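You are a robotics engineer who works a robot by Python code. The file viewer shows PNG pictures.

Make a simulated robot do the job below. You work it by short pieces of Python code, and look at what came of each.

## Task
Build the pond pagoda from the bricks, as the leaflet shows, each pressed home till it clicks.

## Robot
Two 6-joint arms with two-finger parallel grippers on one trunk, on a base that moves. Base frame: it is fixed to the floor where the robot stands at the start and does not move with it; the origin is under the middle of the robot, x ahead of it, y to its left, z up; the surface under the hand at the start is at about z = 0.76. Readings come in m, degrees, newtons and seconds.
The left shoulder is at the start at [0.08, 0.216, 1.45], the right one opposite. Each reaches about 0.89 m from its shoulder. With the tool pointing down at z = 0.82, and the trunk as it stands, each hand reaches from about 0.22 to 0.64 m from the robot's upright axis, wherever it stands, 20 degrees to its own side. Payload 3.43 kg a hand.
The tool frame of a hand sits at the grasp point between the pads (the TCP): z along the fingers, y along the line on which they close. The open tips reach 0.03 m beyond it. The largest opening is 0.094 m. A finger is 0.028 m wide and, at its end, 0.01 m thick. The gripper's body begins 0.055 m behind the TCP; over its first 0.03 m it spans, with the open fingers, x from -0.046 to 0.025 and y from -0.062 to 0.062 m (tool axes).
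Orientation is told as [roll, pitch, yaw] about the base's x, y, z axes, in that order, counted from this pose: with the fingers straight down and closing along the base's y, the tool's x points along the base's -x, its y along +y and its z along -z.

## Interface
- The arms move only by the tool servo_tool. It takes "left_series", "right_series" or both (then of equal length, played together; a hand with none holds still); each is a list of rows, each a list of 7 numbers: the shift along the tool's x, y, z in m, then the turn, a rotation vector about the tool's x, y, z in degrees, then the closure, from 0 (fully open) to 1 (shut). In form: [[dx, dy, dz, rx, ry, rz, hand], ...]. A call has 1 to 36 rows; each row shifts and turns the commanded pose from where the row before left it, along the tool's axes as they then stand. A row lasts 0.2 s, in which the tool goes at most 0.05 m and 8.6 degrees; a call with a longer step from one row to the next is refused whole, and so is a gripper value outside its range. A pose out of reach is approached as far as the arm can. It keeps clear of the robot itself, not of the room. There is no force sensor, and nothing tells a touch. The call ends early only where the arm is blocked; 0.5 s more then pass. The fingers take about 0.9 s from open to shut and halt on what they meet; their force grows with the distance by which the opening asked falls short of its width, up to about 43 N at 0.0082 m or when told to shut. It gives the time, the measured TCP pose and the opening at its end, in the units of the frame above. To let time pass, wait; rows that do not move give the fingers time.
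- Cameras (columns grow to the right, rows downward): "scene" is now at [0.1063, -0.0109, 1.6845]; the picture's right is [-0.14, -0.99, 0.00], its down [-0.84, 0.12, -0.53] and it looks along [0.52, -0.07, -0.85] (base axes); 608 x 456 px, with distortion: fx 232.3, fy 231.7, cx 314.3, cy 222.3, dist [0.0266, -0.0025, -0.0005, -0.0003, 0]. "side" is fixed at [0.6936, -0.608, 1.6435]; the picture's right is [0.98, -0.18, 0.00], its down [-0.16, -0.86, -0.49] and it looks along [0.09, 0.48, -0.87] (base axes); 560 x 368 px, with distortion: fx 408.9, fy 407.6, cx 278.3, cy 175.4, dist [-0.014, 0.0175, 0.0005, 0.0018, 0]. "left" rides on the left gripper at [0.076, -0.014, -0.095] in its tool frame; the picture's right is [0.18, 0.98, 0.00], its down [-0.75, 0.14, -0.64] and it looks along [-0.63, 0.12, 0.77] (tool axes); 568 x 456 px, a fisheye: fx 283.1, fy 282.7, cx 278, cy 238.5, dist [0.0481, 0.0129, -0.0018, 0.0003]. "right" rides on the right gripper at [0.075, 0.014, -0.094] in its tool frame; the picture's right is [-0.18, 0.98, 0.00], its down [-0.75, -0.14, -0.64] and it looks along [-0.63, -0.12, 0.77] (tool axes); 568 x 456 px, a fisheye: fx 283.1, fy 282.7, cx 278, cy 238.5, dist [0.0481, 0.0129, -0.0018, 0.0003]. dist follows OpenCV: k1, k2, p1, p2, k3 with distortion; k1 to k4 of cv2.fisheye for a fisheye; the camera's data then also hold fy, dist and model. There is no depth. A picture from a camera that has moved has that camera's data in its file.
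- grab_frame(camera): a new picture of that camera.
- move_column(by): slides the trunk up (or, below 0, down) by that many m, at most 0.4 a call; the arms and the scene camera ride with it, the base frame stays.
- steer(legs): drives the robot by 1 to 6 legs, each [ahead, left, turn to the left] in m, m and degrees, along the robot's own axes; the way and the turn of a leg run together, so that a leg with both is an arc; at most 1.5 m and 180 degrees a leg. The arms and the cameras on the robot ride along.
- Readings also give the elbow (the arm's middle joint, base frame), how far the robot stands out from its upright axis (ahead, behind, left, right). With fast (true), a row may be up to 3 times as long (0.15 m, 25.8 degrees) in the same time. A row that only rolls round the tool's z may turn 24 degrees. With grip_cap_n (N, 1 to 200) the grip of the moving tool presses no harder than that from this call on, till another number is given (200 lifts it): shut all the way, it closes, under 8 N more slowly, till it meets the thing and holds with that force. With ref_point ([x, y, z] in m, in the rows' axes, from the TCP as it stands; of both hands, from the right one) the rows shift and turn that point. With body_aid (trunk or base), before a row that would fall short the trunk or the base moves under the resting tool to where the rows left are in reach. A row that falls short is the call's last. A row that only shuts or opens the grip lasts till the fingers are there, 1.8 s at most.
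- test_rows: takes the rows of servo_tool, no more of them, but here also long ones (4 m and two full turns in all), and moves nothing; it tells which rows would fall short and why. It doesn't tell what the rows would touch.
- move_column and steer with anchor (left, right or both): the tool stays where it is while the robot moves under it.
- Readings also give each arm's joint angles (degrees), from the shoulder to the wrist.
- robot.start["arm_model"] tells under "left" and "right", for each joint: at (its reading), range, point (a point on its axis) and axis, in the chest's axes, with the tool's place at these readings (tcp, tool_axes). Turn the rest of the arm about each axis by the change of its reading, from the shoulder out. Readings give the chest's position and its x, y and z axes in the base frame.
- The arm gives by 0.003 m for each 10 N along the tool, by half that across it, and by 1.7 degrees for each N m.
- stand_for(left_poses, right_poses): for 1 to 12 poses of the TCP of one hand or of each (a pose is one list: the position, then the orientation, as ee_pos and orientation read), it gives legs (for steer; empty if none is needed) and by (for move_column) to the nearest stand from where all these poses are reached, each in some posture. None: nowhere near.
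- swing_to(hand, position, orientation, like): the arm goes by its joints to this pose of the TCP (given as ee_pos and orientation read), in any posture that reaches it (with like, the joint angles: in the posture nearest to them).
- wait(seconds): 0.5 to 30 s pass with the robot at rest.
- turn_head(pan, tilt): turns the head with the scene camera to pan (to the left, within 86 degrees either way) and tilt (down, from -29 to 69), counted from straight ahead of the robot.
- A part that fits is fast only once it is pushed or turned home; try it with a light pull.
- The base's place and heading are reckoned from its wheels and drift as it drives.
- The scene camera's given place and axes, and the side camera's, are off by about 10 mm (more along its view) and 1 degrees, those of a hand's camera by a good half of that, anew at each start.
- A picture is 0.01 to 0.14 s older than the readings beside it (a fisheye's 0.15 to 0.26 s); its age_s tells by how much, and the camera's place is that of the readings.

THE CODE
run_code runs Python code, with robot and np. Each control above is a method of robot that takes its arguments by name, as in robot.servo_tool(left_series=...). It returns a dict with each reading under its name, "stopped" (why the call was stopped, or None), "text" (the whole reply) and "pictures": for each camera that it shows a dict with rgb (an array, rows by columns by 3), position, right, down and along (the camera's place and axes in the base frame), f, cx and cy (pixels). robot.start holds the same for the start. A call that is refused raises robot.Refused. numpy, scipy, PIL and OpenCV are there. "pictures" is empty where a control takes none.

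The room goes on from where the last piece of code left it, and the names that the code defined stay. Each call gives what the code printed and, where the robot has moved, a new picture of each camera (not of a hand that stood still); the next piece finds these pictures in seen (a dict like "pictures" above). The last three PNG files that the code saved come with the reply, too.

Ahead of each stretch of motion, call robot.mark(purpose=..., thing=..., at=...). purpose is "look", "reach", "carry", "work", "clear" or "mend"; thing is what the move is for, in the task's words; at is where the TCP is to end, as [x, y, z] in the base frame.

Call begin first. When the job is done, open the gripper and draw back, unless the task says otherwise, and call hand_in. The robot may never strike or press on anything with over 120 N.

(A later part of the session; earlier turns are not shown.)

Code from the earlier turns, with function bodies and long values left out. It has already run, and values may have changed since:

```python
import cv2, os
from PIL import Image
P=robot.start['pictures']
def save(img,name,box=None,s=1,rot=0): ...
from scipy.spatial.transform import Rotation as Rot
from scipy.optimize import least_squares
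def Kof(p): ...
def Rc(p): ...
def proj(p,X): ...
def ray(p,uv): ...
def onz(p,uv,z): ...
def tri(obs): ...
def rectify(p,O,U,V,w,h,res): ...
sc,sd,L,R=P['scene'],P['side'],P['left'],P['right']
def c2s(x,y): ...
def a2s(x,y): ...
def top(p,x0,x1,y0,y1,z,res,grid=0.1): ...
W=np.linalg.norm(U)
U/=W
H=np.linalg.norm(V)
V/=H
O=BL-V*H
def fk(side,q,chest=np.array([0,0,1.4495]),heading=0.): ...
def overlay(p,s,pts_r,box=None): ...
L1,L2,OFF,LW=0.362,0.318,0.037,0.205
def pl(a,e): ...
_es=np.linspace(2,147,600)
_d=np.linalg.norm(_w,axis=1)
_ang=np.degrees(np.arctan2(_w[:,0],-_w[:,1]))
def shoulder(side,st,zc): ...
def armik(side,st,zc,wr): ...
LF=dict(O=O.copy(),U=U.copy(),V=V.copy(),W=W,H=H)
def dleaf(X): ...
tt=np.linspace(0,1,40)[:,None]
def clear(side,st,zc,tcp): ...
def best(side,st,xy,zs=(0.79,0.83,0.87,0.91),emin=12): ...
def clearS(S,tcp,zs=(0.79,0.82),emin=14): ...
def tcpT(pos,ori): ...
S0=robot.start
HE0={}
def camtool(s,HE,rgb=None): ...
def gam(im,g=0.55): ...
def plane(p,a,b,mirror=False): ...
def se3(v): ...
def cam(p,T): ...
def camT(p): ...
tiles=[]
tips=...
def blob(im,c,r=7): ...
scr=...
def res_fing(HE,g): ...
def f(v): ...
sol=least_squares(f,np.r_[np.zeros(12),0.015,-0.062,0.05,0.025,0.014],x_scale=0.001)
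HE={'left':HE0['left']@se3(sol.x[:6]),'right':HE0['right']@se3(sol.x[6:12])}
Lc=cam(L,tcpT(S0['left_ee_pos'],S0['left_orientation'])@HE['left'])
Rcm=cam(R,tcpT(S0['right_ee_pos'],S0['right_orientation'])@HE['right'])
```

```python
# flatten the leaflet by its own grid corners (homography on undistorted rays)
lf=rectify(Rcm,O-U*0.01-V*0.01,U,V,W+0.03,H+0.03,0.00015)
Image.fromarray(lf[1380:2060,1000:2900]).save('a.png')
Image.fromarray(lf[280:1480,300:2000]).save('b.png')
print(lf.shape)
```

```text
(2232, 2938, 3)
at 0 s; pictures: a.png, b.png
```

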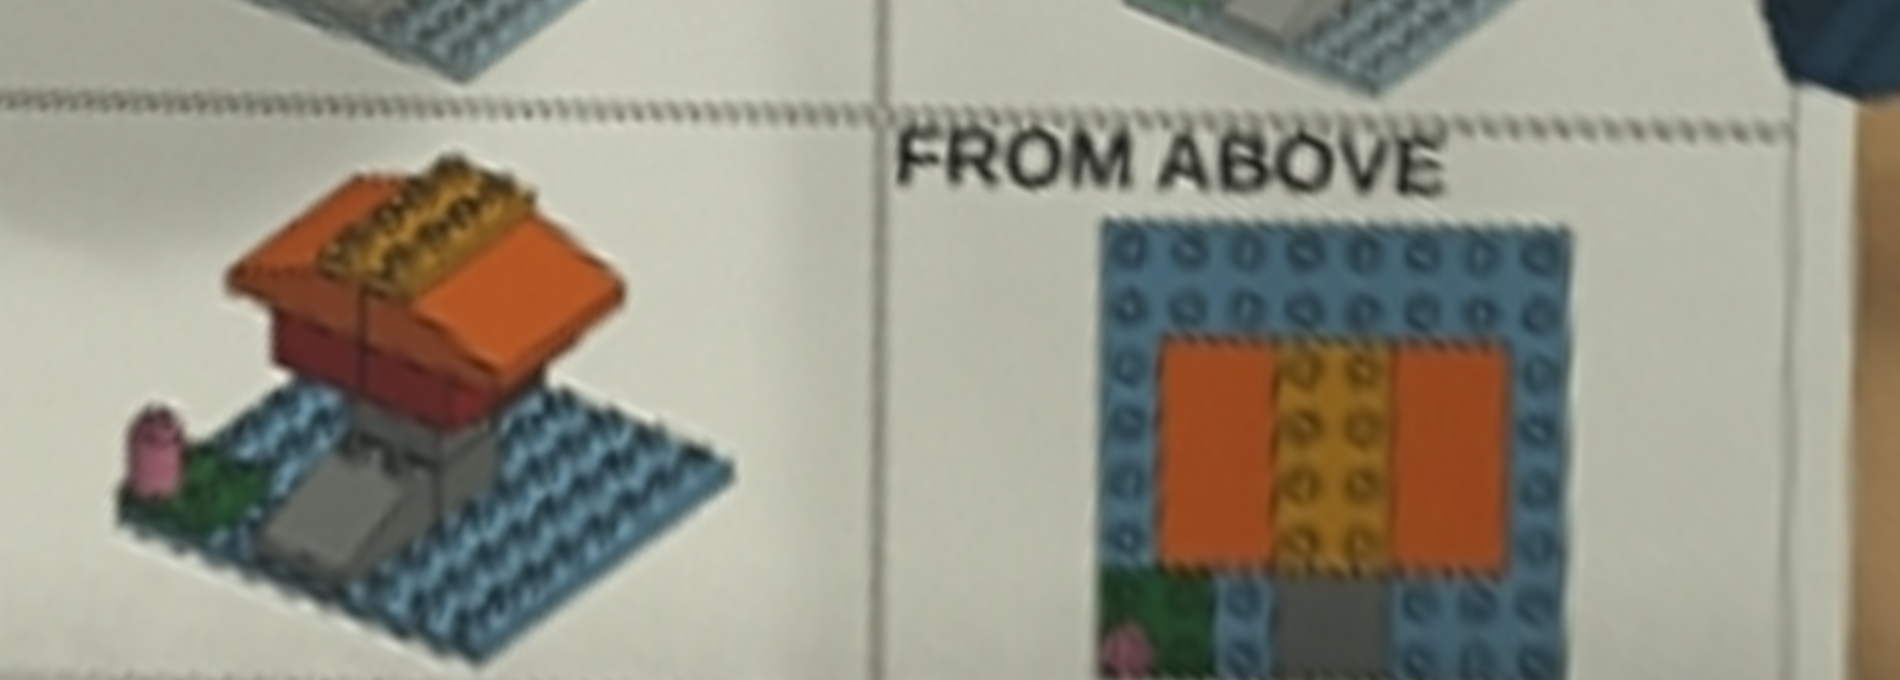

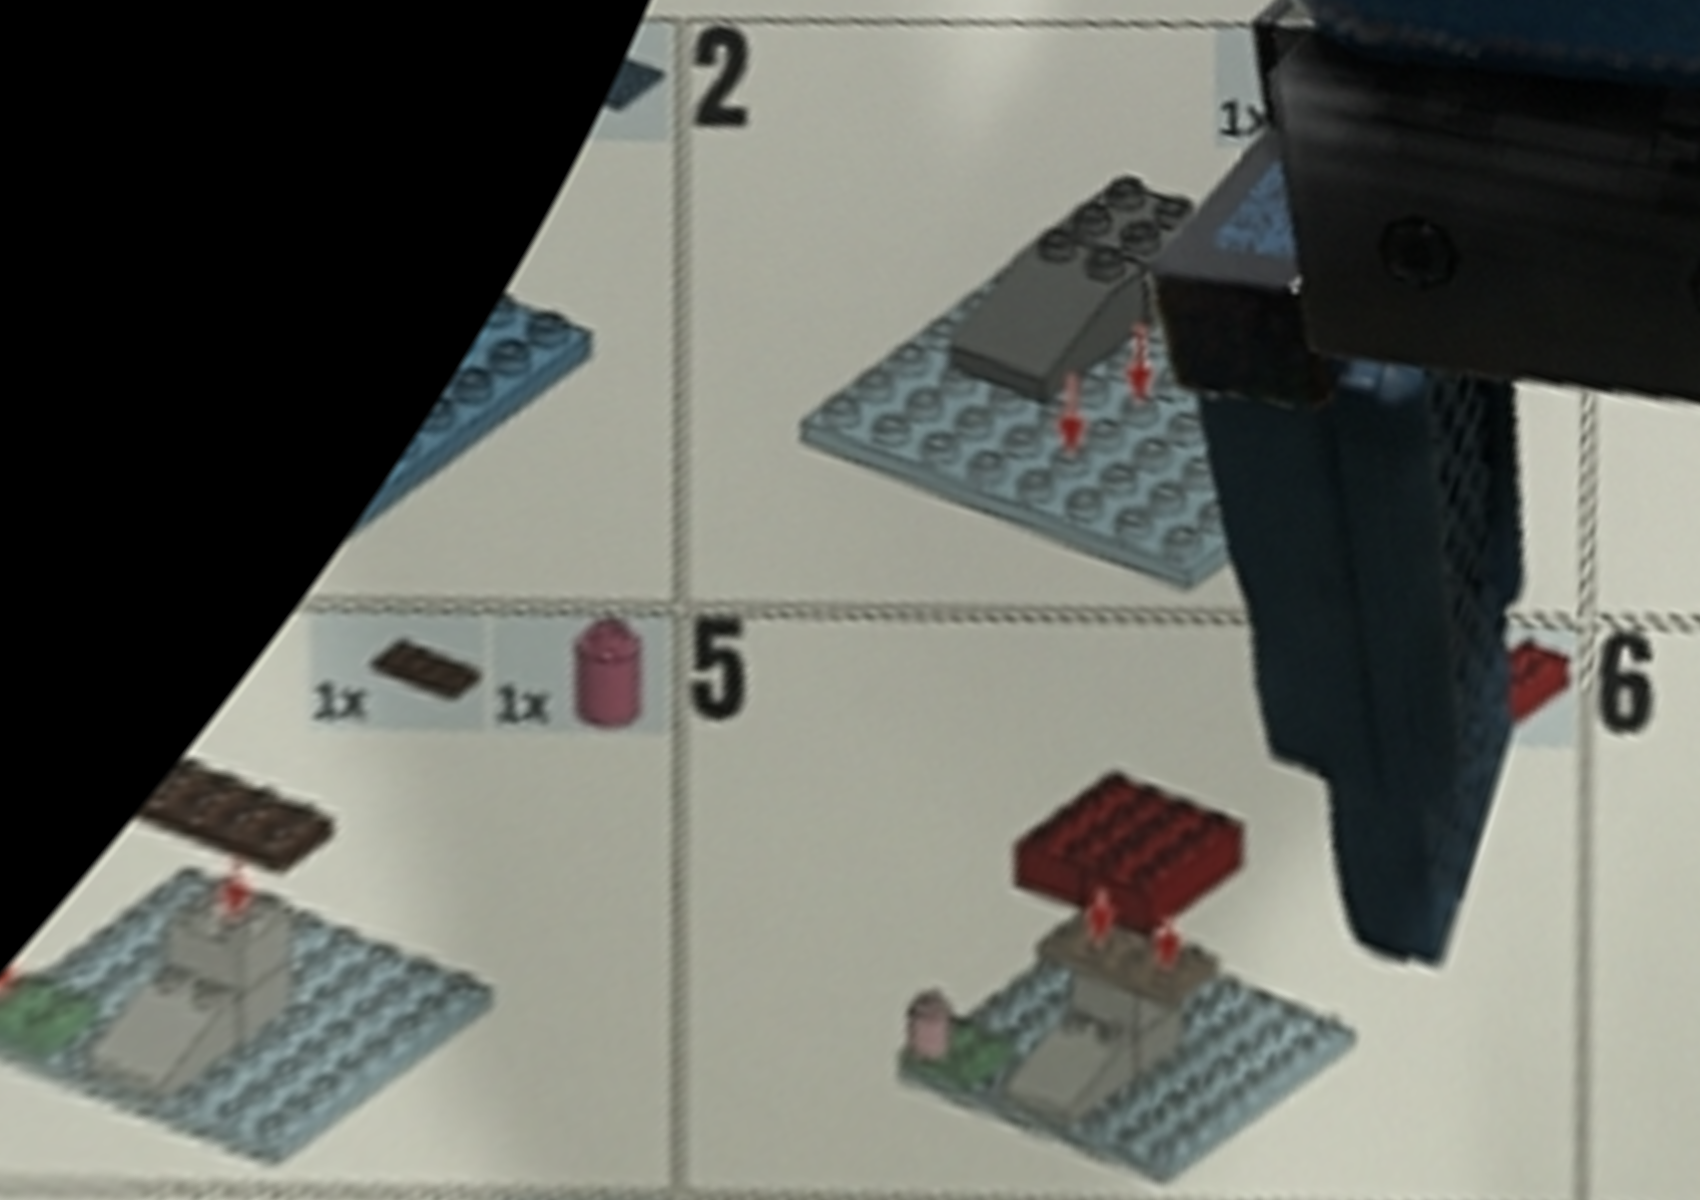

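```python
PI=0.016; HB=0.0192; HP=0.0064; SR=0.0048; SH=0.0035; GAP=0.0002; LIP=0.0042
def mk(kind,nx,ny,h):
    # brick frame: origin bottom centre; slopes are high at +x
    a=nx*PI/2-GAP; b=ny*PI/2-GAP
    if kind=='box':
        prof=[(-a,0),(a,0),(a,h),(-a,h)]; studs=[((i-(nx-1)/2)*PI,(j-(ny-1)/2)*PI) for i in range(nx) for j in range(ny)]
    elif kind=='slope':
        prof=[(-a,0),(a,0),(a,h),(nx*PI/2-PI,h),(-a,LIP)]; studs=[((nx-1)/2*PI,(j-(ny-1)/2)*PI) for j in range(ny)]
    else:
        prof=None; studs=[(0,0)]
    return dict(kind=kind,nx=nx,ny=ny,h=h,a=a,b=b,prof=prof,studs=studs)
def models():
    return {'plate':mk('box',8,8,HP),'gslope':mk('slope',3,2,HB),'gA':mk('box',2,2,HB),'gB':mk('box',2,2,HB),'green':mk('box',2,2,HP),'brown':mk('box',2,4,HP),'pink':mk('round',1,1,HB),
   'redA':mk('box',4,2,HB),'redB':mk('box',4,2,HB),'orA':mk('slope',3,4,HB),'orB':mk('slope',3,4,HB),'yel':mk('box',4,2,HP)}
M=models()
def Tz(x,y,z,yaw):
    T=np.eye(4); T[:3,:3]=Rot.from_euler('z',yaw,degrees=True).as_matrix(); T[:3,3]=[x,y,z]; return T
def goals():
    # plate frame: x away from the robot, y to the left
    return {'plate':Tz(0,0,0,0),'gslope':Tz(-2.5*PI,0,HP,0),'gA':Tz(0,0,HP,0),'gB':Tz(0,0,HP+HB,0),'green':Tz(-3*PI,3*PI,HP,0),'brown':Tz(0,0,HP+2*HB,0),'pink':Tz(-3.5*PI,3.5*PI,2*HP,0),
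 'redA':Tz(0,PI,2*HP+2*HB,0),'redB':Tz(0,-PI,2*HP+2*HB,0),'orA':Tz(0,1.5*PI,2*HP+3*HB,-90),'orB':Tz(0,-1.5*PI,2*HP+3*HB,90),'yel':Tz(0,0,2*HP+4*HB,0)}
GOAL=goals()
def ap(T,X): return np.atleast_2d(X)@T[:3,:3].T+T[:3,3]
def wire(m):
    if m['prof'] is None:
        t=np.linspace(0,2*np.pi,25); return [np.c_[m['a']*np.cos(t),m['a']*np.sin(t),0*t+z] for z in (0,m['h'])]
    pr=m['prof']+[m['prof'][0]]; out=[np.array([(x,s*m['b'],z) for x,z in pr]) for s in (-1,1)]
    return out+[np.array([(x,-m['b'],z),(x,m['b'],z)]) for x,z in m['prof']]
def panel(FL,FR,BR,names,box,lift={}):
    FL,FR,BR=[np.array(c,float) for c in (FL,FR,BR)]
    a=(FR-FL)/0.128; b=(BR-FR)/0.128; s=np.hypot(a[0],b[0]); se=np.hypot(a[1],b[1])/s; c=np.array([0,-s*np.sqrt(1-se**2)])
    k=2; im=cv2.resize(lf[box[1]:box[3],box[0]:box[2]],None,fx=k,fy=k,interpolation=cv2.INTER_CUBIC)
    for n in names:
        for w in wire(M[n]):
            X=ap(GOAL[n],w); X[:,2]+=lift.get(n,0); uv=FL+np.outer(0.064-X[:,1],a)+np.outer(X[:,0]+0.064,b)+np.outer(X[:,2],c)
            cv2.polylines(im,[((uv-box[:2])*k).astype(np.int32)],False,(255,255,255) if n!='plate' else (255,255,0),1,cv2.LINE_AA)
    return im
Image.fromarray(panel((1117,1903),(1481,2047),(1735,1860),['plate','gslope','gA','green','pink','redA','redB','orA','orB','yel'],(1080,1500,1780,2070))).save('a.png')
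Image.fromarray(panel((1197,1361),(1468,1467),(1657,1322),['plate','gslope','gA','gB','green','pink','brown'],(1130,1020,1720,1490))).save('b.png')
```

```text
at 0 s; pictures: a.png, b.png
```

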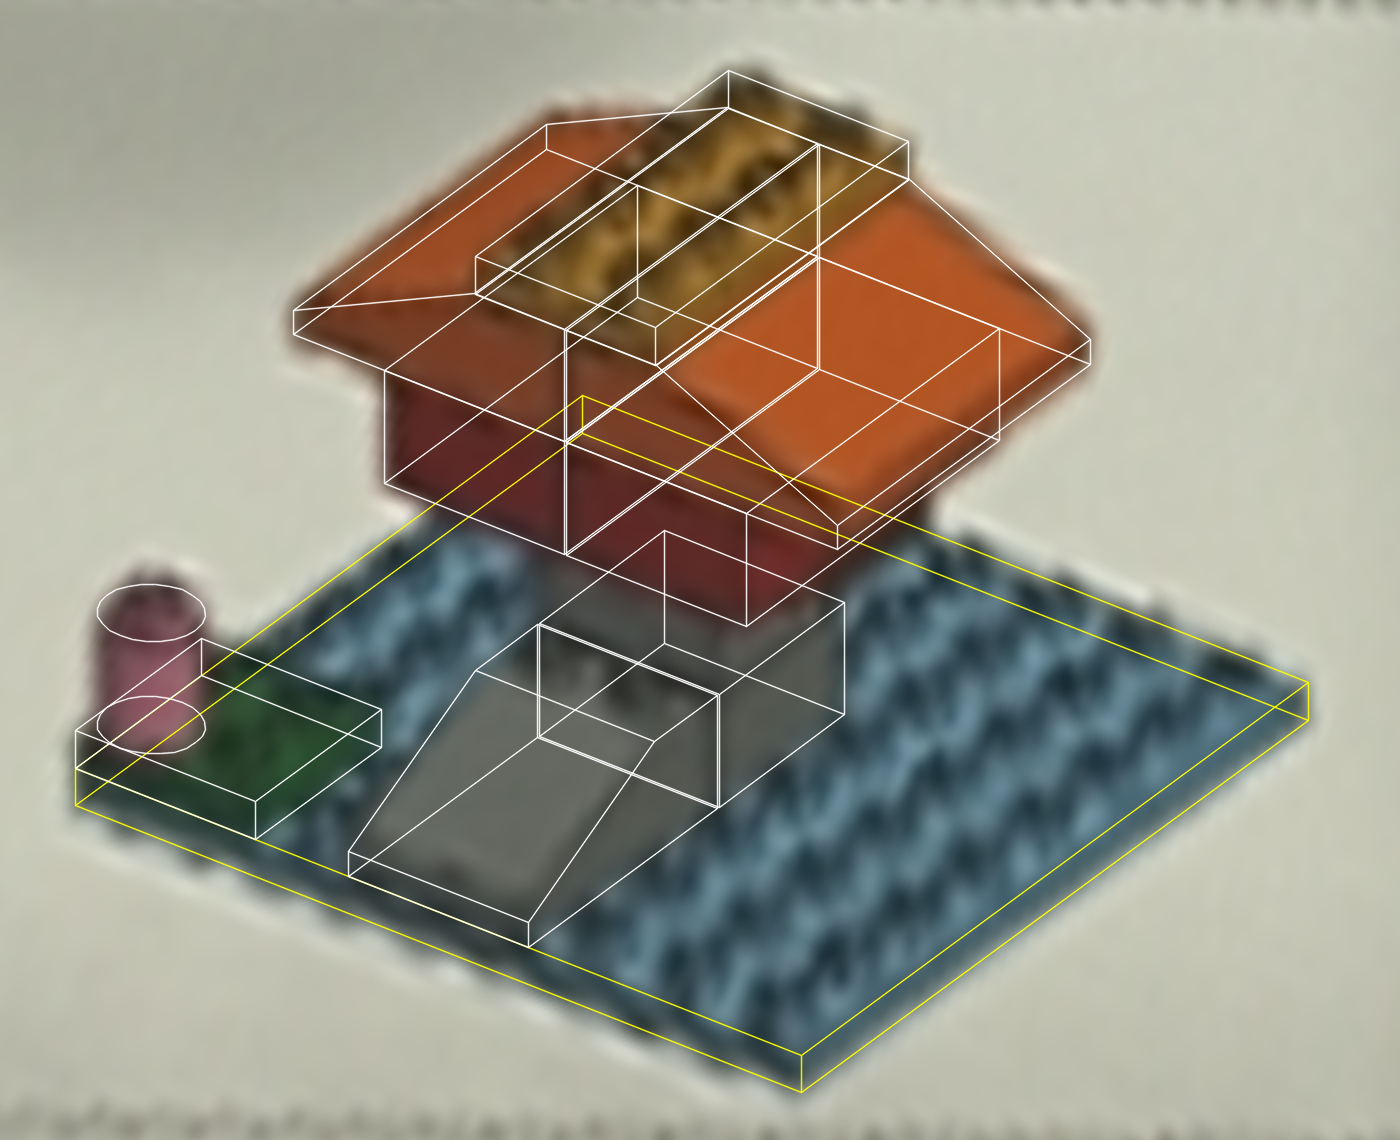

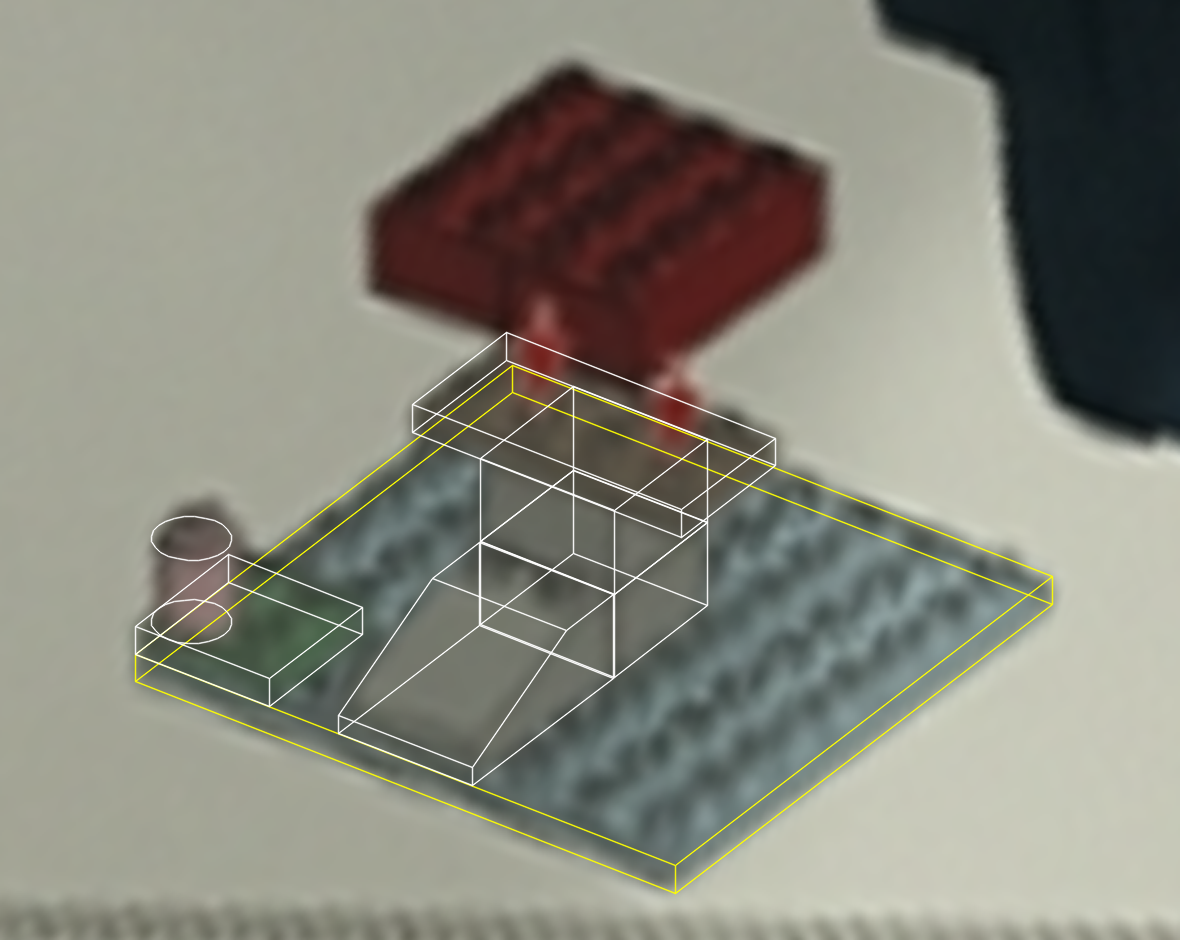

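```python
from scipy.spatial.transform import Slerp
ZTAB=0.76
RD=dict(S0)
def Tm(s,r=None):
    r=r or RD; return tcpT(r[s+'_ee_pos'],r[s+'_orientation'])
CMD={s:Tm(s) for s in ['left','right']}; GR={'left':0.,'right':0.}
def Td(x,y,z,yaw=0,pitch=0,roll=0): return tcpT([x,y,z],[roll,pitch,yaw])
def ori(T): return Rot.from_matrix(T[:3,:3]@np.diag([-1.,1,-1])).as_euler('xyz',degrees=True)
def show(T): return np.round(T[:3,3],4).tolist(),np.round(ori(T),2).tolist()
def g_of(w): return float(np.clip(1-w/0.0942,0,1))
def dense(Ts,blend=0.04,n=60):
    # polyline with rounded corners, in position and rotation vector (relative to the first pose, unwrapped)
    R0=Ts[0][:3,:3]; rv=[np.zeros(3)]
    for T in Ts[1:]:
        v=Rot.from_matrix(R0.T@T[:3,:3]).as_rotvec(); a=np.linalg.norm(v)
        if a>1e-6:
            v2=v*(a-2*np.pi)/a
            if np.linalg.norm(v2-rv[-1])<np.linalg.norm(v-rv[-1]): v=v2
        rv.append(v)
    Q=np.array([np.r_[T[:3,3],v] for T,v in zip(Ts,rv)]); out=[Q[0][None]]; t=np.linspace(0,1,n)[1:,None]; cur=Q[0]
    bl=blend if np.ndim(blend) else [blend]*len(Q)
    for i in range(1,len(Q)):
        if i<len(Q)-1:
            la=np.linalg.norm(Q[i,:3]-Q[i-1,:3]); lb=np.linalg.norm(Q[i+1,:3]-Q[i,:3]); b=bl[i-1]
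            A=Q[i]+(Q[i-1]-Q[i])*min(0.5,b/max(la,1e-9)); B=Q[i]+(Q[i+1]-Q[i])*min(0.5,b/max(lb,1e-9))
            out.append(cur+(A-cur)*t); out.append((1-t)**2*A+2*t*(1-t)*Q[i]+t*t*B); cur=B
        else: out.append(cur+(Q[i]-cur)*t)
    return np.vstack(out),R0
def plan(T0,wps,v=0.2,w=40,blend=0.04,n=None,nmin=3,acc=0.25):
    Q,R0=dense([T0]+list(wps),blend); d=np.diff(Q,axis=0)
    ds=np.maximum(np.linalg.norm(d[:,:3],axis=1)/(v*0.2),np.degrees(np.linalg.norm(d[:,3:],axis=1))/(w*0.2))+1e-9
    s=np.r_[0,np.cumsum(ds)]
    if n is None: n=max(nmin,int(np.ceil(s[-1]+min(3,s[-1]*0.5))))
    a=min(0.5,max(0.05,min(1-s[-1]/n,3.0/n+0.02)))
    u=np.linspace(0,1,1001); vel=np.minimum(1,np.minimum(u,1-u)/a); prof=np.r_[0,np.cumsum((vel[1:]+vel[:-1])/2)]; prof/=prof[-1]
    sk=np.interp(np.arange(1,n+1)/n,u,prof)*s[-1]; out=[]
    for x in sk:
        q=np.array([np.interp(x,s,Q[:,j]) for j in range(6)]); T=np.eye(4); T[:3,3]=q[:3]; T[:3,:3]=R0@Rot.from_rotvec(q[3:]).as_matrix(); out.append(T)
    return out
def rows(T0,Ts,gs):
    gs=gs if np.ndim(gs) else [gs]*len(Ts); out=[]
    for T,g in zip(Ts,gs):
        D=np.linalg.inv(T0)@T; out.append([float(x) for x in np.r_[D[:3,3],np.degrees(Rot.from_matrix(D[:3,:3]).as_rotvec()),g]]); T0=T
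    return out
def ramp(g0,g1,n,a=0.,b=1.):
    return list(g0+(g1-g0)*np.clip((np.arange(1,n+1)/n-a)/(b-a),0,1))
LOG=[]
def took(r):
    global RD
    RD=r; LOG.append(r); return r
def rep(r=None):
    r=r or RD
    print('t',r['clock'],'stopped',r['stopped'],'chest',r['chest position'],'base',r['robot x, y, heading'])
    for s in ['left','right']:
        T=Tm(s,r); print(' ',s,show(T),'w',r[s+'_gripper_width'],'err mm',np.round((T[:3,3]-CMD[s][:3,3])*1000,1),np.round(np.degrees(Rot.from_matrix(T[:3,:3]@CMD[s][:3,:3].T).as_rotvec()),2),r[s+'_joint angles'])
def go(left=None,right=None,gl=None,gr=None,test=False,**kw):
    a={}
    n=max(len(left or []),len(right or []))
    for s,Ts,g in [('left',left,gl),('right',right,gr)]:
        if Ts:
            g=GR[s] if g is None else g; g=list(g) if np.ndim(g) else [g]*len(Ts)
            Ts=list(Ts)+[Ts[-1]]*(n-len(Ts)); g=g+[g[-1]]*(n-len(g)); a[s]=(Ts,g)
    args={s+'_series':rows(CMD[s],*a[s]) for s in a}
    if test: print(robot.test_rows(**args)['text']); return
    r=took(robot.servo_tool(**args,**kw))
    for s in a: CMD[s]=a[s][0][-1].copy(); GR[s]=a[s][1][-1]
    rep(); return r
# hand as spheres in the tool frame
def handpts(s,w):
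    o=[]
    for sy in (-1,1):
        for x in (-0.007,0.007):
            for z in (0.023,0.0,-0.025,-0.05): o.append((x,sy*(w/2+0.007+(0.004 if z<0.01 else 0)),z,0.009 if z>0.01 else 0.012))
        for z in (-0.07,-0.095):
            for x in (-0.01,0.01): o.append((x,sy*0.05,z,0.02))
    for y in (-0.02,0.02):
        for z in (-0.07,-0.095): o.append((-0.031,y,z,0.018))
    o.append((0.076,-0.014 if s=='left' else 0.014,-0.097,0.028))
    for z in (-0.12,-0.15,-0.18,-0.205): o.append((0,0,z,0.04))
    return np.array(o)
WALL=(np.array([0.905,0.395]),np.array([0.991,0.130]))
def dleaf2(X):
    d=dleaf(X); n=np.cross(LF['U'],[0,0,1.]); n/=np.linalg.norm(n); n=n if n[0]>0 else -n
    B=LF['O']+LF['V']*LF['H']; top_=LF['O']+LF['V']*0.06
    for u in (0.085,0.325):
        seg=(top_+LF['U']*u)*(1-tt)+(B+LF['U']*u+n*0.18)*tt
        d=np.minimum(d,np.linalg.norm(np.atleast_2d(X)[:,None]-seg[None],axis=2).min(1))
    return d
def chk(s,Ts,st=None,zc=None,w=0.094,verbose=True):
    st=st if st is not None else RD['robot x, y, heading']; zc=zc or RD['chest position'][2]; hp=handpts(s,w); out=[]
    for T in Ts:
        wr=ap(T,[0,0,-LW])[0]; S=shoulder(s,st,zc); d=wr-S; r=np.hypot(d[0],d[1]); D=np.hypot(r,d[2])
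        if D>0.684: out.append([-1,-1,-1,-D,0,0]); continue
        e=np.interp(-D,-_d[45:],_es[45:]); a=np.degrees(np.arctan2(r,-d[2]))-np.interp(e,_es,_ang)
        ue,h,fs,_=pl(a,e); er=np.array([d[0]/r,d[1]/r,0]); f=lambda p:S+er*p[0]+np.array([0,0,p[1]])
        ca=min(dleaf(f(fs)*(1-tt)+wr*tt).min()-0.04,dleaf(S*(1-tt)+f(ue)*tt).min()-0.05)
        X=ap(T,hp[:,:3]); ch=(dleaf2(X)-hp[:,3]).min(); cw=(-(X[:,:2]-WALL[0])@WALL[1]-hp[:,3]).min()
        fa=wr-f(fs); fa/=np.linalg.norm(fa); wp=np.degrees(np.arccos(fa@T[:3,2]))
        out.append([ca,ch,cw,e,wp,(np.degrees(np.arctan2(d[1],d[0]))-st[2]+180)%360-180])
    out=np.array(out)
    if verbose: print(s,'clear mm arm %.0f hand %.0f wall %.0f | elbow %.1f..%.1f wristpitch max %.0f yaw %.0f..%.0f'%(*(out[:,:3].min(0)*1000),out[:,3].min(),out[:,3].max(),out[:,4].max(),out[:,5].min(),out[:,5].max()))
    return out
pL=plan(CMD['left'],[Td(0.571,0.2945,0.865,-4.5)])
pR=plan(CMD['right'],[Td(0.37,-0.46,0.965,-15)])
print(len(pL),len(pR)); chk('left',pL); chk('right',pR)
go(pL,pR,test=True)
```

```text
8 10
left clear mm arm 137 hand 27 wall 292 | elbow 59.2..89.1 wristpitch max 113 yaw -4..9
right clear mm arm 158 hand 48 wall 468 | elbow 105.5..109.3 wristpitch max 112 yaw -40..-2
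every row is in reach
at 0 s; pictures: scene, side
```

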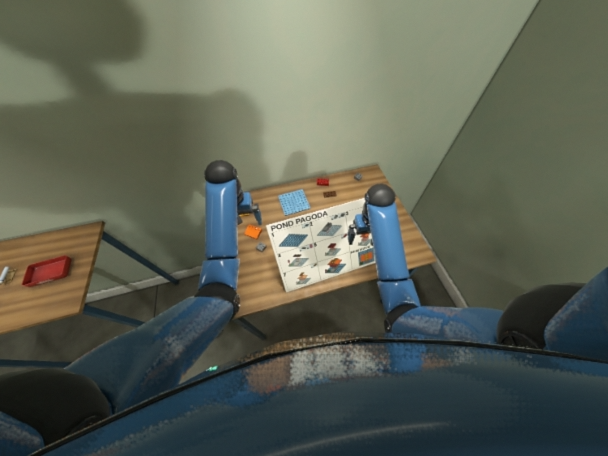

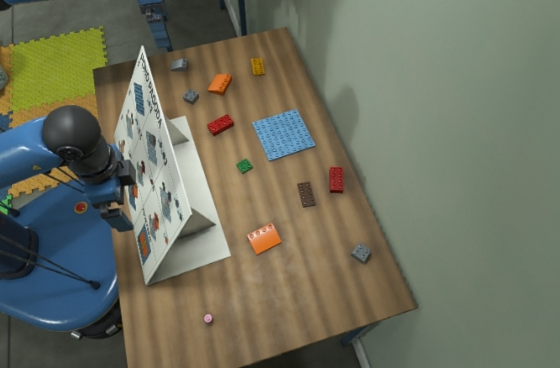

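```python
SH_=[]  # stored hand pictures
def snap(s,tag):
    p=robot.grab_frame(camera=s)['pictures'][s]
    C=camT(p)@np.linalg.inv(HE0[s])
    d=dict(p=p,s=s,T=Tm(s),Tpic=C,w=RD[s+'_gripper_width'],tag=tag,base=list(RD['robot x, y, heading']),cmd=CMD[s].copy()); SH_.append(d); return d
for s in ['left','right']:
    SH_.append(dict(p=P[s],s=s,T=Tm(s,S0),Tpic=Tm(s,S0),w=0.0942,tag='start',base=list(S0['robot x, y, heading']),cmd=CMD[s].copy()))
robot.mark(purpose='reach',thing='grey slope brick',at=[0.571,0.2945,0.795])
pL=plan(CMD['left'],[Td(0.571,0.2945,0.865,-4.5)],n=10)
r=go(pL,pR,gl=ramp(0,g_of(0.060),10,0,0.7))
print(r['text'])
d=snap('left','hover gslope'); d2=snap('right','park')
print(show(d['T']),show(d['Tpic']),d['p']['age_s'])
save(d['p']['rgb'],'a.png',(130,40,450,300),4)
```

```text
t 2.5 stopped None chest [-0.0002, 0.0006, 1.4495] base [-0.0021, -0.0029, 0.1]
  left ([0.5707, 0.2947, 0.8673], [-0.1, 0.3, -4.1]) w 0.0592 err mm [-0.3  0.2  2.3] [-0.08  0.31  0.4 ] [9.1, 24.8, 0.0, 60.1, 0.0, -85.2, -13.3]
  right ([0.3719, -0.4599, 0.964], [0.3, 0.0, -14.7]) w 0.0941 err mm [ 1.9  0.1 -1. ] [ 0.29 -0.08  0.3 ] [40.3, 5.3, 0.0, 105.4, 0.2, -110.7, -25.5]
clock: 2.5
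left_ee_pos: [0.5707, 0.2947, 0.8673]
left_orientation: [-0.1, 0.3, -4.1]
left_gripper_width: 0.0592
left_joint angles: [9.1, 24.8, 0.0, 60.1, 0.0, -85.2, -13.3]
left_elbow: [0.2605, 0.2465, 1.136]
right_ee_pos: [0.3719, -0.4599, 0.964]
right_orientation: [0.3, 0.0, -14.7]
right_gripper_width: 0.0941
right_joint angles: [40.3, 5.3, 0.0, 105.4, 0.2, -110.7, -25.5]
right_elbow: [0.1318, -0.2595, 1.0913]
left joints allow a turn about the tool's z of: [150.0, -180.0]
right joints allow a turn about the tool's z of: [190.0, -140.0]
trunk travel left (down, up): [-0.781, 0.059]
robot x, y, heading: [-0.0021, -0.0029, 0.1]
stands out: [0.619, 0.336, 0.344, 0.525]
chest position: [-0.0002, 0.0006, 1.4495]
chest axes: [[1.0, 0.0, -0.0001], [0.0, 1.0, 0.0], [0.0001, 0.0, 1.0]]
head pan, tilt: [-8.2, 58.2]
([0.5707, 0.2947, 0.8673], [-0.1, 0.3, -4.1]) ([0.5692, 0.2941, 0.8656], [-0.01, 0.27, -4.11]) 0.166
at 2 s; pictures: scene, right, left, side, a.png
```

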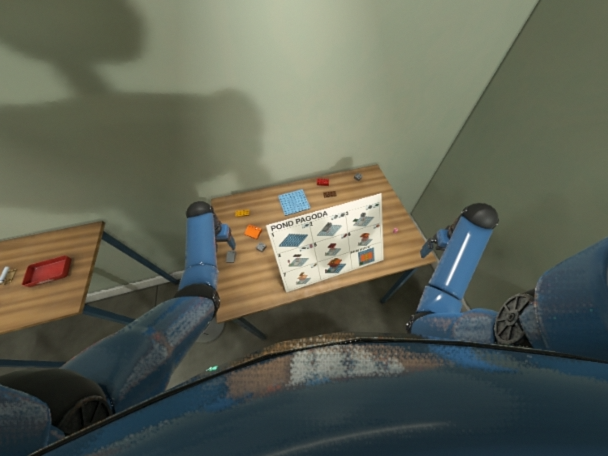

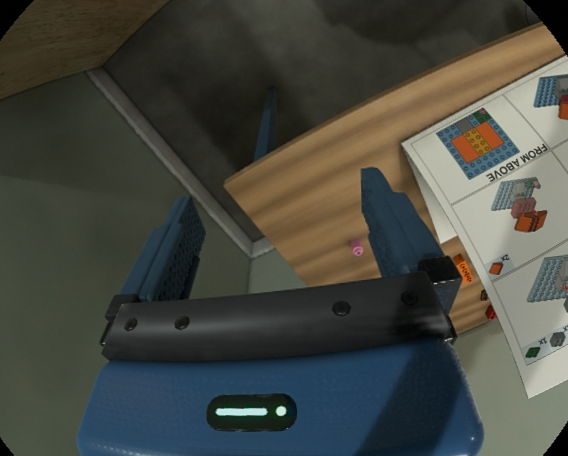

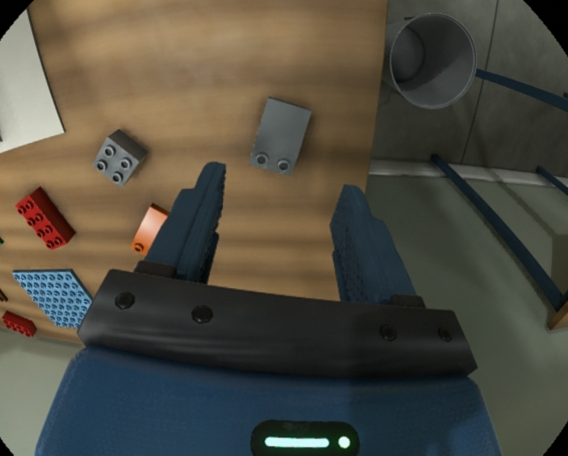

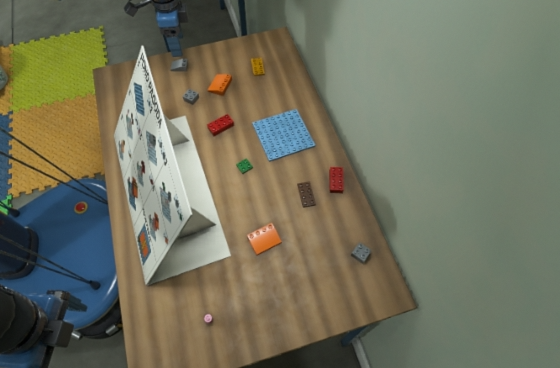

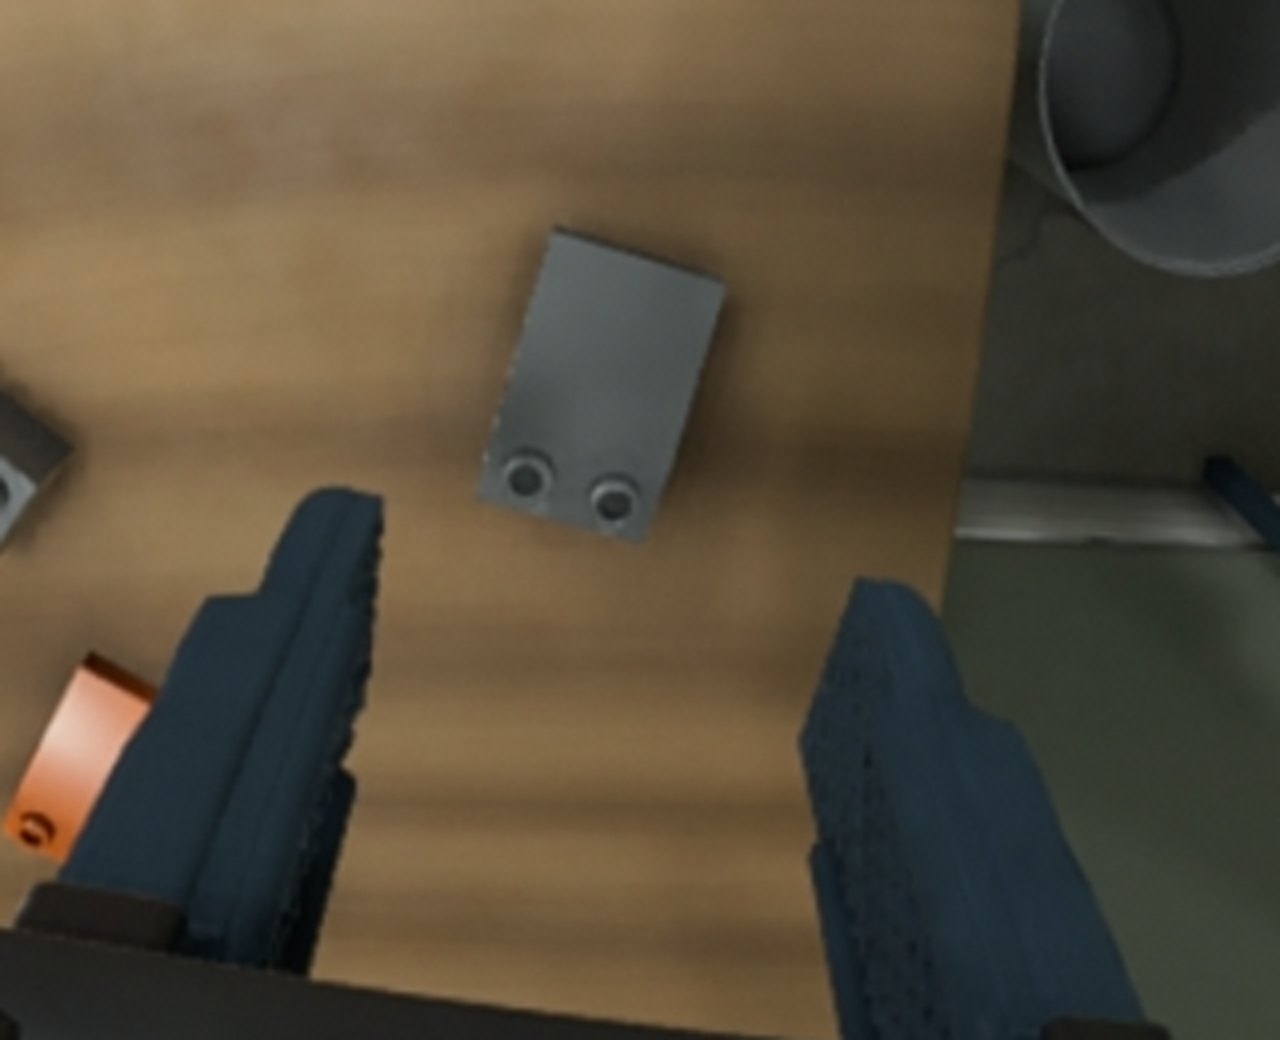

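```python
for i in range(3):
    r=robot.grab_frame(camera='left'); p=r['pictures']['left']
    print({k:v for k,v in r.items() if k not in ('pictures',)})
    print(p['position'],p['along'],p['age_s'],np.abs(p['rgb'].astype(int)-d['p']['rgb']).mean())
print(d['p']['position'],seen['left']['position'])
o=fk('left',RD['left_joint angles'],np.array(RD['chest position'])); print(o['tcp'])
```

```text
{'stopped': None, 'text': 'taken', 'taken': ''}
[0.4938 0.2854 0.9615] [ 0.6332  0.0726 -0.7706] 0.166 5.314902757186394
{'stopped': None, 'text': 'taken', 'taken': ''}
[0.4938 0.2854 0.9615] [ 0.6332  0.0726 -0.7706] 0.166 6.574418550778354
{'stopped': None, 'text': 'taken', 'taken': ''}
[0.4938 0.2854 0.9615] [ 0.6332  0.0726 -0.7706] 0.166 2.8108179412733714
[0.4938 0.2854 0.9615] [0.4938 0.2854 0.9615]
[0.5709 0.2949 0.8662]
at 2 s; pictures: none, as the robot has not moved
```

```python
from scipy.ndimage import map_coordinates, gaussian_filter
def avg(s,n=6):
    ps=[robot.grab_frame(camera=s)['pictures'][s] for i in range(n)]
    p=dict(ps[-1]); p['img']=np.mean([q['rgb'].astype(np.float32) for q in ps],0); p['rgb']=np.clip(p['img']+.5,0,255).astype(np.uint8); return p
def snap(s,tag,n=6):
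    p=avg(s,n); C=camT(p)@np.linalg.inv(HE0[s])
    d=dict(p=p,s=s,T=Tm(s),Tpic=C,w=RD[s+'_gripper_width'],tag=tag,base=list(RD['robot x, y, heading']),cmd=CMD[s].copy(),q=list(RD[s+'_joint angles']),chest=list(RD['chest position'])); SH_.append(d); return d
SH_=SH_[:2]
for d in SH_: d['p']=dict(d['p']); d['p']['img']=d['p']['rgb'].astype(np.float32); d['q']=S0[d['s']+'_joint angles']; d['chest']=S0['chest position']
d=snap('left','hover gslope'); d2=snap('right','park')
SR=0.0047; SI=0.0032; SH=0.0045
def planes(m):
    pr=m['prof']; N=[[0,1,0,m['b']],[0,-1,0,m['b']]]
    for i in range(len(pr)):
        (x0,z0),(x1,z1)=pr[i],pr[(i+1)%len(pr)]; n=np.array([z1-z0,0,-(x1-x0)]); n=n/np.linalg.norm(n); N.append([*n,n@[x0,0,z0]])
    return np.array(N,float)
def hit_poly(N,o,D,eps):
    den=D@N[:,:3].T; num=(N[:,3]-eps)-o@N[:,:3].T
    with np.errstate(divide='ignore',invalid='ignore'): t=num/den
    t0=np.where(den<0,t,-np.inf).max(1); t1=np.where(den>0,t,np.inf).min(1)
    return (t0<t1)&(t0<1)&(t1>0)
def hit_cyl(cs,r,z0,z1,o,D,eps):
    cs=np.array(cs); oc=o[:2]-cs; A=(D[:,:2]**2).sum(1)[:,None]+1e-18; B=D[:,:2]@oc.T; C=(oc**2).sum(1)[None]-(r-eps)**2; disc=B*B-A*C; sq=np.sqrt(np.maximum(disc,0))
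    ta=(z0+eps-o[2])/D[:,2]; tb=(z1-eps-o[2])/D[:,2]
    t0=np.maximum((-B-sq)/A,np.minimum(ta,tb)[:,None]); t1=np.minimum((-B+sq)/A,np.maximum(ta,tb)[:,None])
    return ((disc>0)&(t0<t1)&(t0<1)&(t1>0)).any(1)
def occluded(X,c,solids,eps=0.00005):
    occ=np.zeros(len(X),bool)
    for m,T in solids:
        Ti=np.linalg.inv(T); o=ap(Ti,c)[0]; D=ap(Ti,X)-o
        if 'N' in m: occ|=hit_poly(m['N'],o,D,eps); continue
        if m['prof'] is None: occ|=hit_cyl([(0,0)],m['a'],0,m['h'],o,D,eps)
        else: occ|=hit_poly(planes(m),o,D,eps)
        occ|=hit_cyl(m['studs'],SR,m['h']-0.001,m['h']+SH,o,D,eps)
    return occ
def boxN(x0,x1,y0,y1,z0,z1): return dict(N=np.array([[1,0,0,x1],[-1,0,0,-x0],[0,1,0,y1],[0,-1,0,-y0],[0,0,1,z1],[0,0,-1,-z0]],float))
def fingers(w,T,mg=0.0012):
    o=[(boxN(-0.046,0.0255+mg,-0.066,0.066,-0.09,-0.054+mg),T)]
    for a,b,z0,z1 in [(w/2-mg*0.5,w/2+0.0115+mg,-0.06,0.03+mg),(w/2-mg*0.5,w/2+0.019+mg,-0.06,0.007+mg)]:
        o+=[(boxN(-0.0145-mg,0.0145+mg,a,b,z0,z1),T),(boxN(-0.0145-mg,0.0145+mg,-b,-a,z0,z1),T)]
    return o
def edges(m,c=None,step=0.0012):
    # points, tangents, kind (0 body top, 1 body bottom, 2 upright, 3 stud outer, 4 stud hole, 5 stud foot, 6 crease)
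    X=[];Tn=[];K=[]
    def seg(a,b,k):
        a,b=np.array(a,float),np.array(b,float); l=np.linalg.norm(b-a); n=max(2,int(l/step)); t=np.linspace(min(0.3,0.001/l),1-min(0.3,0.001/l),n)[:,None]
        X.append(a+(b-a)*t); Tn.append(np.tile((b-a)/l,(n,1))); K.extend([k]*n)
    def circ(cx,cy,r,z,k,n=16):
        t=np.arange(n)*2*np.pi/n; X.append(np.c_[cx+r*np.cos(t),cy+r*np.sin(t),0*t+z]); Tn.append(np.c_[-np.sin(t),np.cos(t),0*t]); K.extend([k]*n)
    if m['prof'] is None:
        circ(0,0,m['a'],m['h'],0,40); circ(0,0,m['a'],0,1,40)
        if c is not None:
            dd=np.hypot(c[0],c[1]); a0=np.arctan2(c[1],c[0]); da=np.arccos(min(1,m['a']/dd))
            for sg in (-1,1): x,y=m['a']*np.cos(a0+sg*da),m['a']*np.sin(a0+sg*da); seg((x,y,0),(x,y,m['h']),2)
    else:
        pr=m['prof']; b=m['b']
        for i in range(len(pr)):
            (x0,z0),(x1,z1)=pr[i],pr[(i+1)%len(pr)]
            k=1 if (z0==0 and z1==0) else (2 if x0==x1 else 0)
            for sy in (-1,1): seg((x0,sy*b,z0),(x1,sy*b,z1),k)
            seg((x0,-b,z0),(x0,b,z0),1 if z0==0 else (6 if abs(x0)<m['a']-1e-6 else 0))
    for cx,cy in m['studs']:
        circ(cx,cy,SR,m['h']+SH,3); circ(cx,cy,SI,m['h']+SH,4); circ(cx,cy,SR,m['h'],5)
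    return np.vstack(X),np.vstack(Tn),np.array(K)
COL={0:(255,255,0),1:(0,255,255),2:(0,255,0),3:(255,0,255),4:(255,255,255),5:(0,128,255),6:(255,128,0)}
def draw(p,objs,occ=[],k=6,box=None,pad=18,g=0.7,name=None,step=0.002):
    pts=[]
    for m,T in objs:
        X,Tn,K=edges(m,ap(np.linalg.inv(T),p['position'])[0],step); X=ap(T,X); v=~occluded(X,p['position'],list(objs)+list(occ)); pts+=list(zip(proj(p,X[v]),K[v])) if v.any() else []
    uv=np.array([a for a,b in pts])
    if box is None: box=(max(0,int(uv[:,0].min()-pad)),max(0,int(uv[:,1].min()-pad)),min(p['rgb'].shape[1],int(uv[:,0].max()+pad)),min(p['rgb'].shape[0],int(uv[:,1].max()+pad)))
    if k is None: k=max(2,int(min(1400/(box[2]-box[0]),1100/(box[3]-box[1]))))
    im=cv2.resize(gam(p['rgb'],g)[box[1]:box[3],box[0]:box[2]],None,fx=k,fy=k,interpolation=cv2.INTER_CUBIC)
    for a,kk in pts: cv2.circle(im,tuple(((a-box[:2]+.5)*k-.5).round().astype(int).tolist()),1,COL[kk],-1)
    if name: Image.fromarray(im).save(name)
    return im
def wcam(d,T=None): return cam(d['p'],(d['cmd'] if T is None else T)@HE[d['s']])
M=models()
Tg=Tz(0.5635,0.295,0.76,-4.5)
draw(wcam(d),[(M['gslope'],Tg)],k=10,name='a.png');
save(gam(d['p']['rgb'],0.7),'b.png',(85,120,155,195),12)
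```

```text
at 2 s; pictures: a.png, b.png
```

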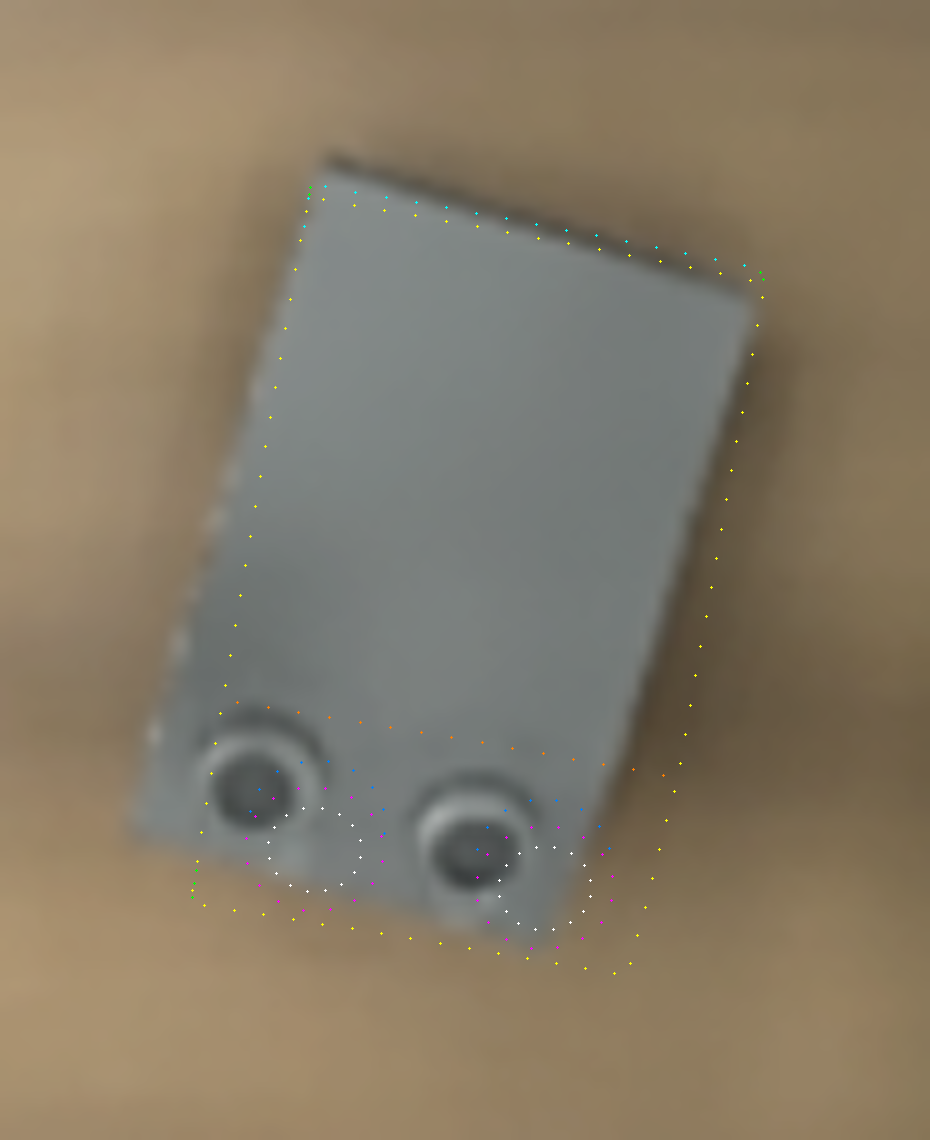

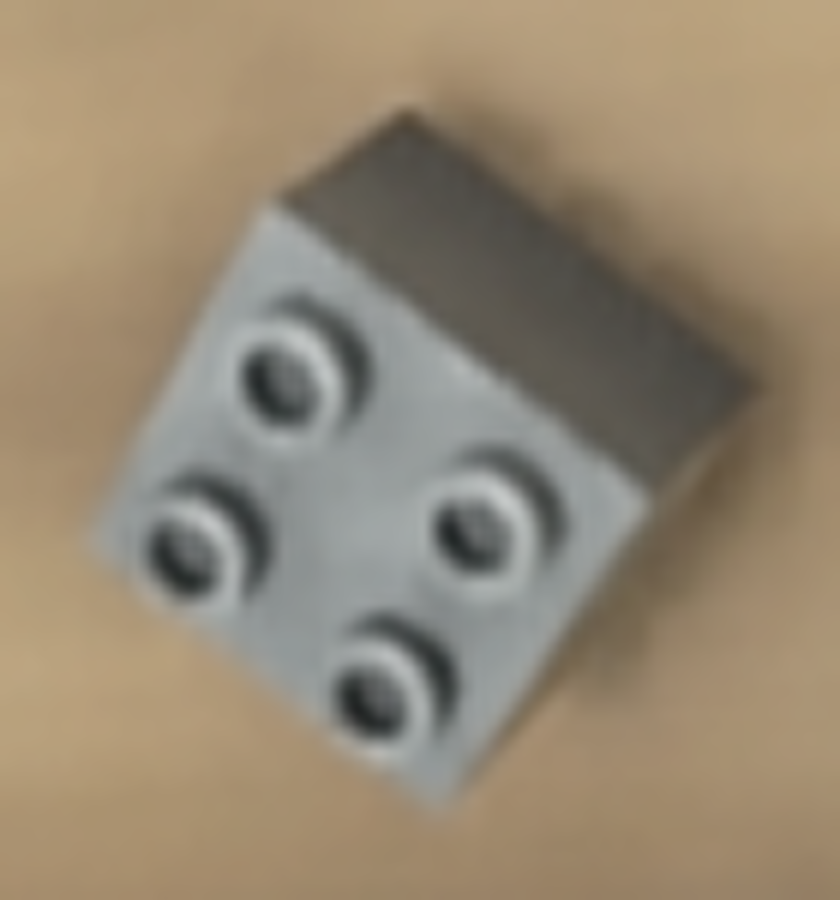

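```python
def feat(p):
    if 'F' not in p:
        im=p['img'] if 'img' in p else p['rgb'].astype(np.float32)
        l=np.sqrt(im+8)*16; Y=l@np.array([0.3,0.5,0.2],np.float32); lg=np.log(im+12)
        p['F']=np.stack([Y,(lg[...,0]-lg[...,1])*120,(lg[...,2]-(lg[...,0]+lg[...,1])/2)*100],-1).astype(np.float32)
    return p['F']
def match(p,m,T,solids,R,kinds,step=0.0012,sel=None):
    X,Tn,K=edges(m,ap(np.linalg.inv(T),p['position'])[0],step); k=np.isin(K,kinds)
    if sel is not None: k&=sel(X,K)
    X,Tn,K=X[k],Tn[k],K[k]; Xw=ap(T,X)
    if len(X)==0: return None
    uv=proj(p,Xw); t=proj(p,ap(T,X+Tn*1e-4))-uv; t/=np.linalg.norm(t,axis=1)[:,None]+1e-12; n=np.c_[-t[:,1],t[:,0]]
    Hh,Ww=p['rgb'].shape[:2]
    v=~occluded(Xw,p['position'],solids)&(uv[:,0]>R+2)&(uv[:,0]<Ww-R-3)&(uv[:,1]>R+2)&(uv[:,1]<Hh-R-3)
    if p['model']=='fisheye': v&=np.hypot(uv[:,0]-284,uv[:,1]-228)<320
    if 'mask' in p and v.any(): v[v]=~p['mask'][uv[v,1].round().astype(int),uv[v,0].round().astype(int)]
    X,K,uv,t,n=X[v],K[v],uv[v],t[v],n[v]
    if len(X)==0: return None
    ss=np.arange(-R-0.75,R+0.76,0.25); F=feat(p); prof=0
    for a in (-0.8,0,0.8):
        Q=(uv[:,None]+ss[None,:,None]*n[:,None]+a*t[:,None]).astype(np.float32)
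        prof=prof+cv2.remap(F,Q[...,0],Q[...,1],cv2.INTER_CUBIC)/3
    G=np.linalg.norm(prof[:,4:]-prof[:,:-4],axis=2); s2=ss[2:-2]
    pk=(G[:,1:-1]>=G[:,:-2])&(G[:,1:-1]>G[:,2:]); sc_=np.where(pk,G[:,1:-1]*np.exp(-0.5*(s2[1:-1]/(0.8*R))**2),0)
    j=sc_.argmax(1)+1; i=np.arange(len(X)); g0,g1,g2=G[i,j-1],G[i,j],G[i,j+1]
    off=s2[j]+0.25*np.clip((g0-g2)/(2*(g0-2*g1+g2)-1e-9),-1,1); ok=(sc_.max(1)>2.5)
    w=np.sqrt(np.clip(g1/12,0,1))*np.where(K>=3,0.7,1)
    return dict(X=X[ok],K=K[ok],q=(uv+off[:,None]*n)[ok],n=n[ok],w=w[ok],off=off[ok])
def fit(fn,v0,prior=None,Rs=(6,4,3,2,1.5,1.5),kinds=(0,1,2,4),step=0.0012,sig=0.5,verbose=True,xs=None,warp=None):
    # fn(v) -> list of (camera, [(model,T[,sel])], occluders)
    v=np.array(v0,float)
    for R_ in Rs:
        C=[]
        for i,(p,objs,occ) in enumerate(fn(v)):
            sol_=[(o[0],o[1]) for o in objs]+list(occ)
            for j,o in enumerate(objs):
                c=match(p,o[0],o[1],sol_,R_,kinds if R_<3.5 else [k for k in kinds if k<3],step,o[2] if len(o)>2 else None)
                if c is not None and len(c['X']): C.append((i,j,c))
        def res(v,parts=False):
            Vw=fn(v); r=[]
            for i,j,c in C:
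                p,objs,_=Vw[i]; X=c['X'] if warp is None else warp(v,objs[j][0],c['X'],c['K'])
                r.append(((proj(p,ap(objs[j][1],X))-c['q'])*c['n']).sum(1))
            return r
        wt=np.concatenate([c['w'] for _,_,c in C]); rw=np.ones_like(wt)
        for it in range(3):
            ff=lambda v:np.r_[np.concatenate(res(v))*wt*rw/(sig*3),prior(v) if prior else []]
            s_=least_squares(ff,v,x_scale=0.001 if xs is None else xs,method='lm',max_nfev=20*len(v)+40); v=s_.x
            e=np.concatenate(res(v)); rw=1/np.sqrt(1+(e/max(0.35,R_/4))**2)
    try: sd_=np.sqrt(np.diag(np.linalg.inv(s_.jac.T@s_.jac)))
    except Exception: sd_=v*np.nan
    if verbose: print('fit',[(i,j,len(r),round(float(np.median(np.abs(r))),2)) for (i,j,c),r in zip(C,res(v))])
    fit.C=C; fit.r=res(v); return v,sd_
for x in SH_: feat(x['p'])
def Tv(v): return Tz(v[0],v[1],v[2],np.degrees(v[3]))
LIP=0.005; M=models()
pc=wcam(d)
v,s_=fit(lambda v:[(pc,[(M['gslope'],Tv(v))],[])],[0.562,0.294,0.76,np.radians(-10.5)]); print(v,np.degrees(v[3]),s_); Tg=Tv(v)
a=draw(pc,[(M['gslope'],Tg)],k=9)
X=onz(pc,[(115,162)],0.779)[0]
v,s_=fit(lambda v:[(pc,[(M['gA'],Tv(v))],[])],[X[0],X[1],0.76,np.radians(-40)]); print(v,np.degrees(v[3]),s_); TgA=Tv(v)
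b=draw(pc,[(M['gA'],TgA)],k=9)
def side_by(ims,name):
    h=max(i.shape[0] for i in ims); Image.fromarray(np.hstack([np.pad(i,((0,h-i.shape[0]),(0,4),(0,0))) for i in ims])).save(name)
side_by([a,b],'a.png')
```

```text
fit [(0, 0, 255, 0.25)]
[ 0.5636  0.2924  0.7549 -0.2024] -11.598429466008824 [0.0003 0.0001 0.0009 0.0064]
fit [(0, 0, 258, 0.39)]
[ 0.589   0.1643  0.7526 -0.7157] -41.00829675897254 [0.0007 0.0009 0.0015 0.0117]
at 2 s; pictures: a.png
```

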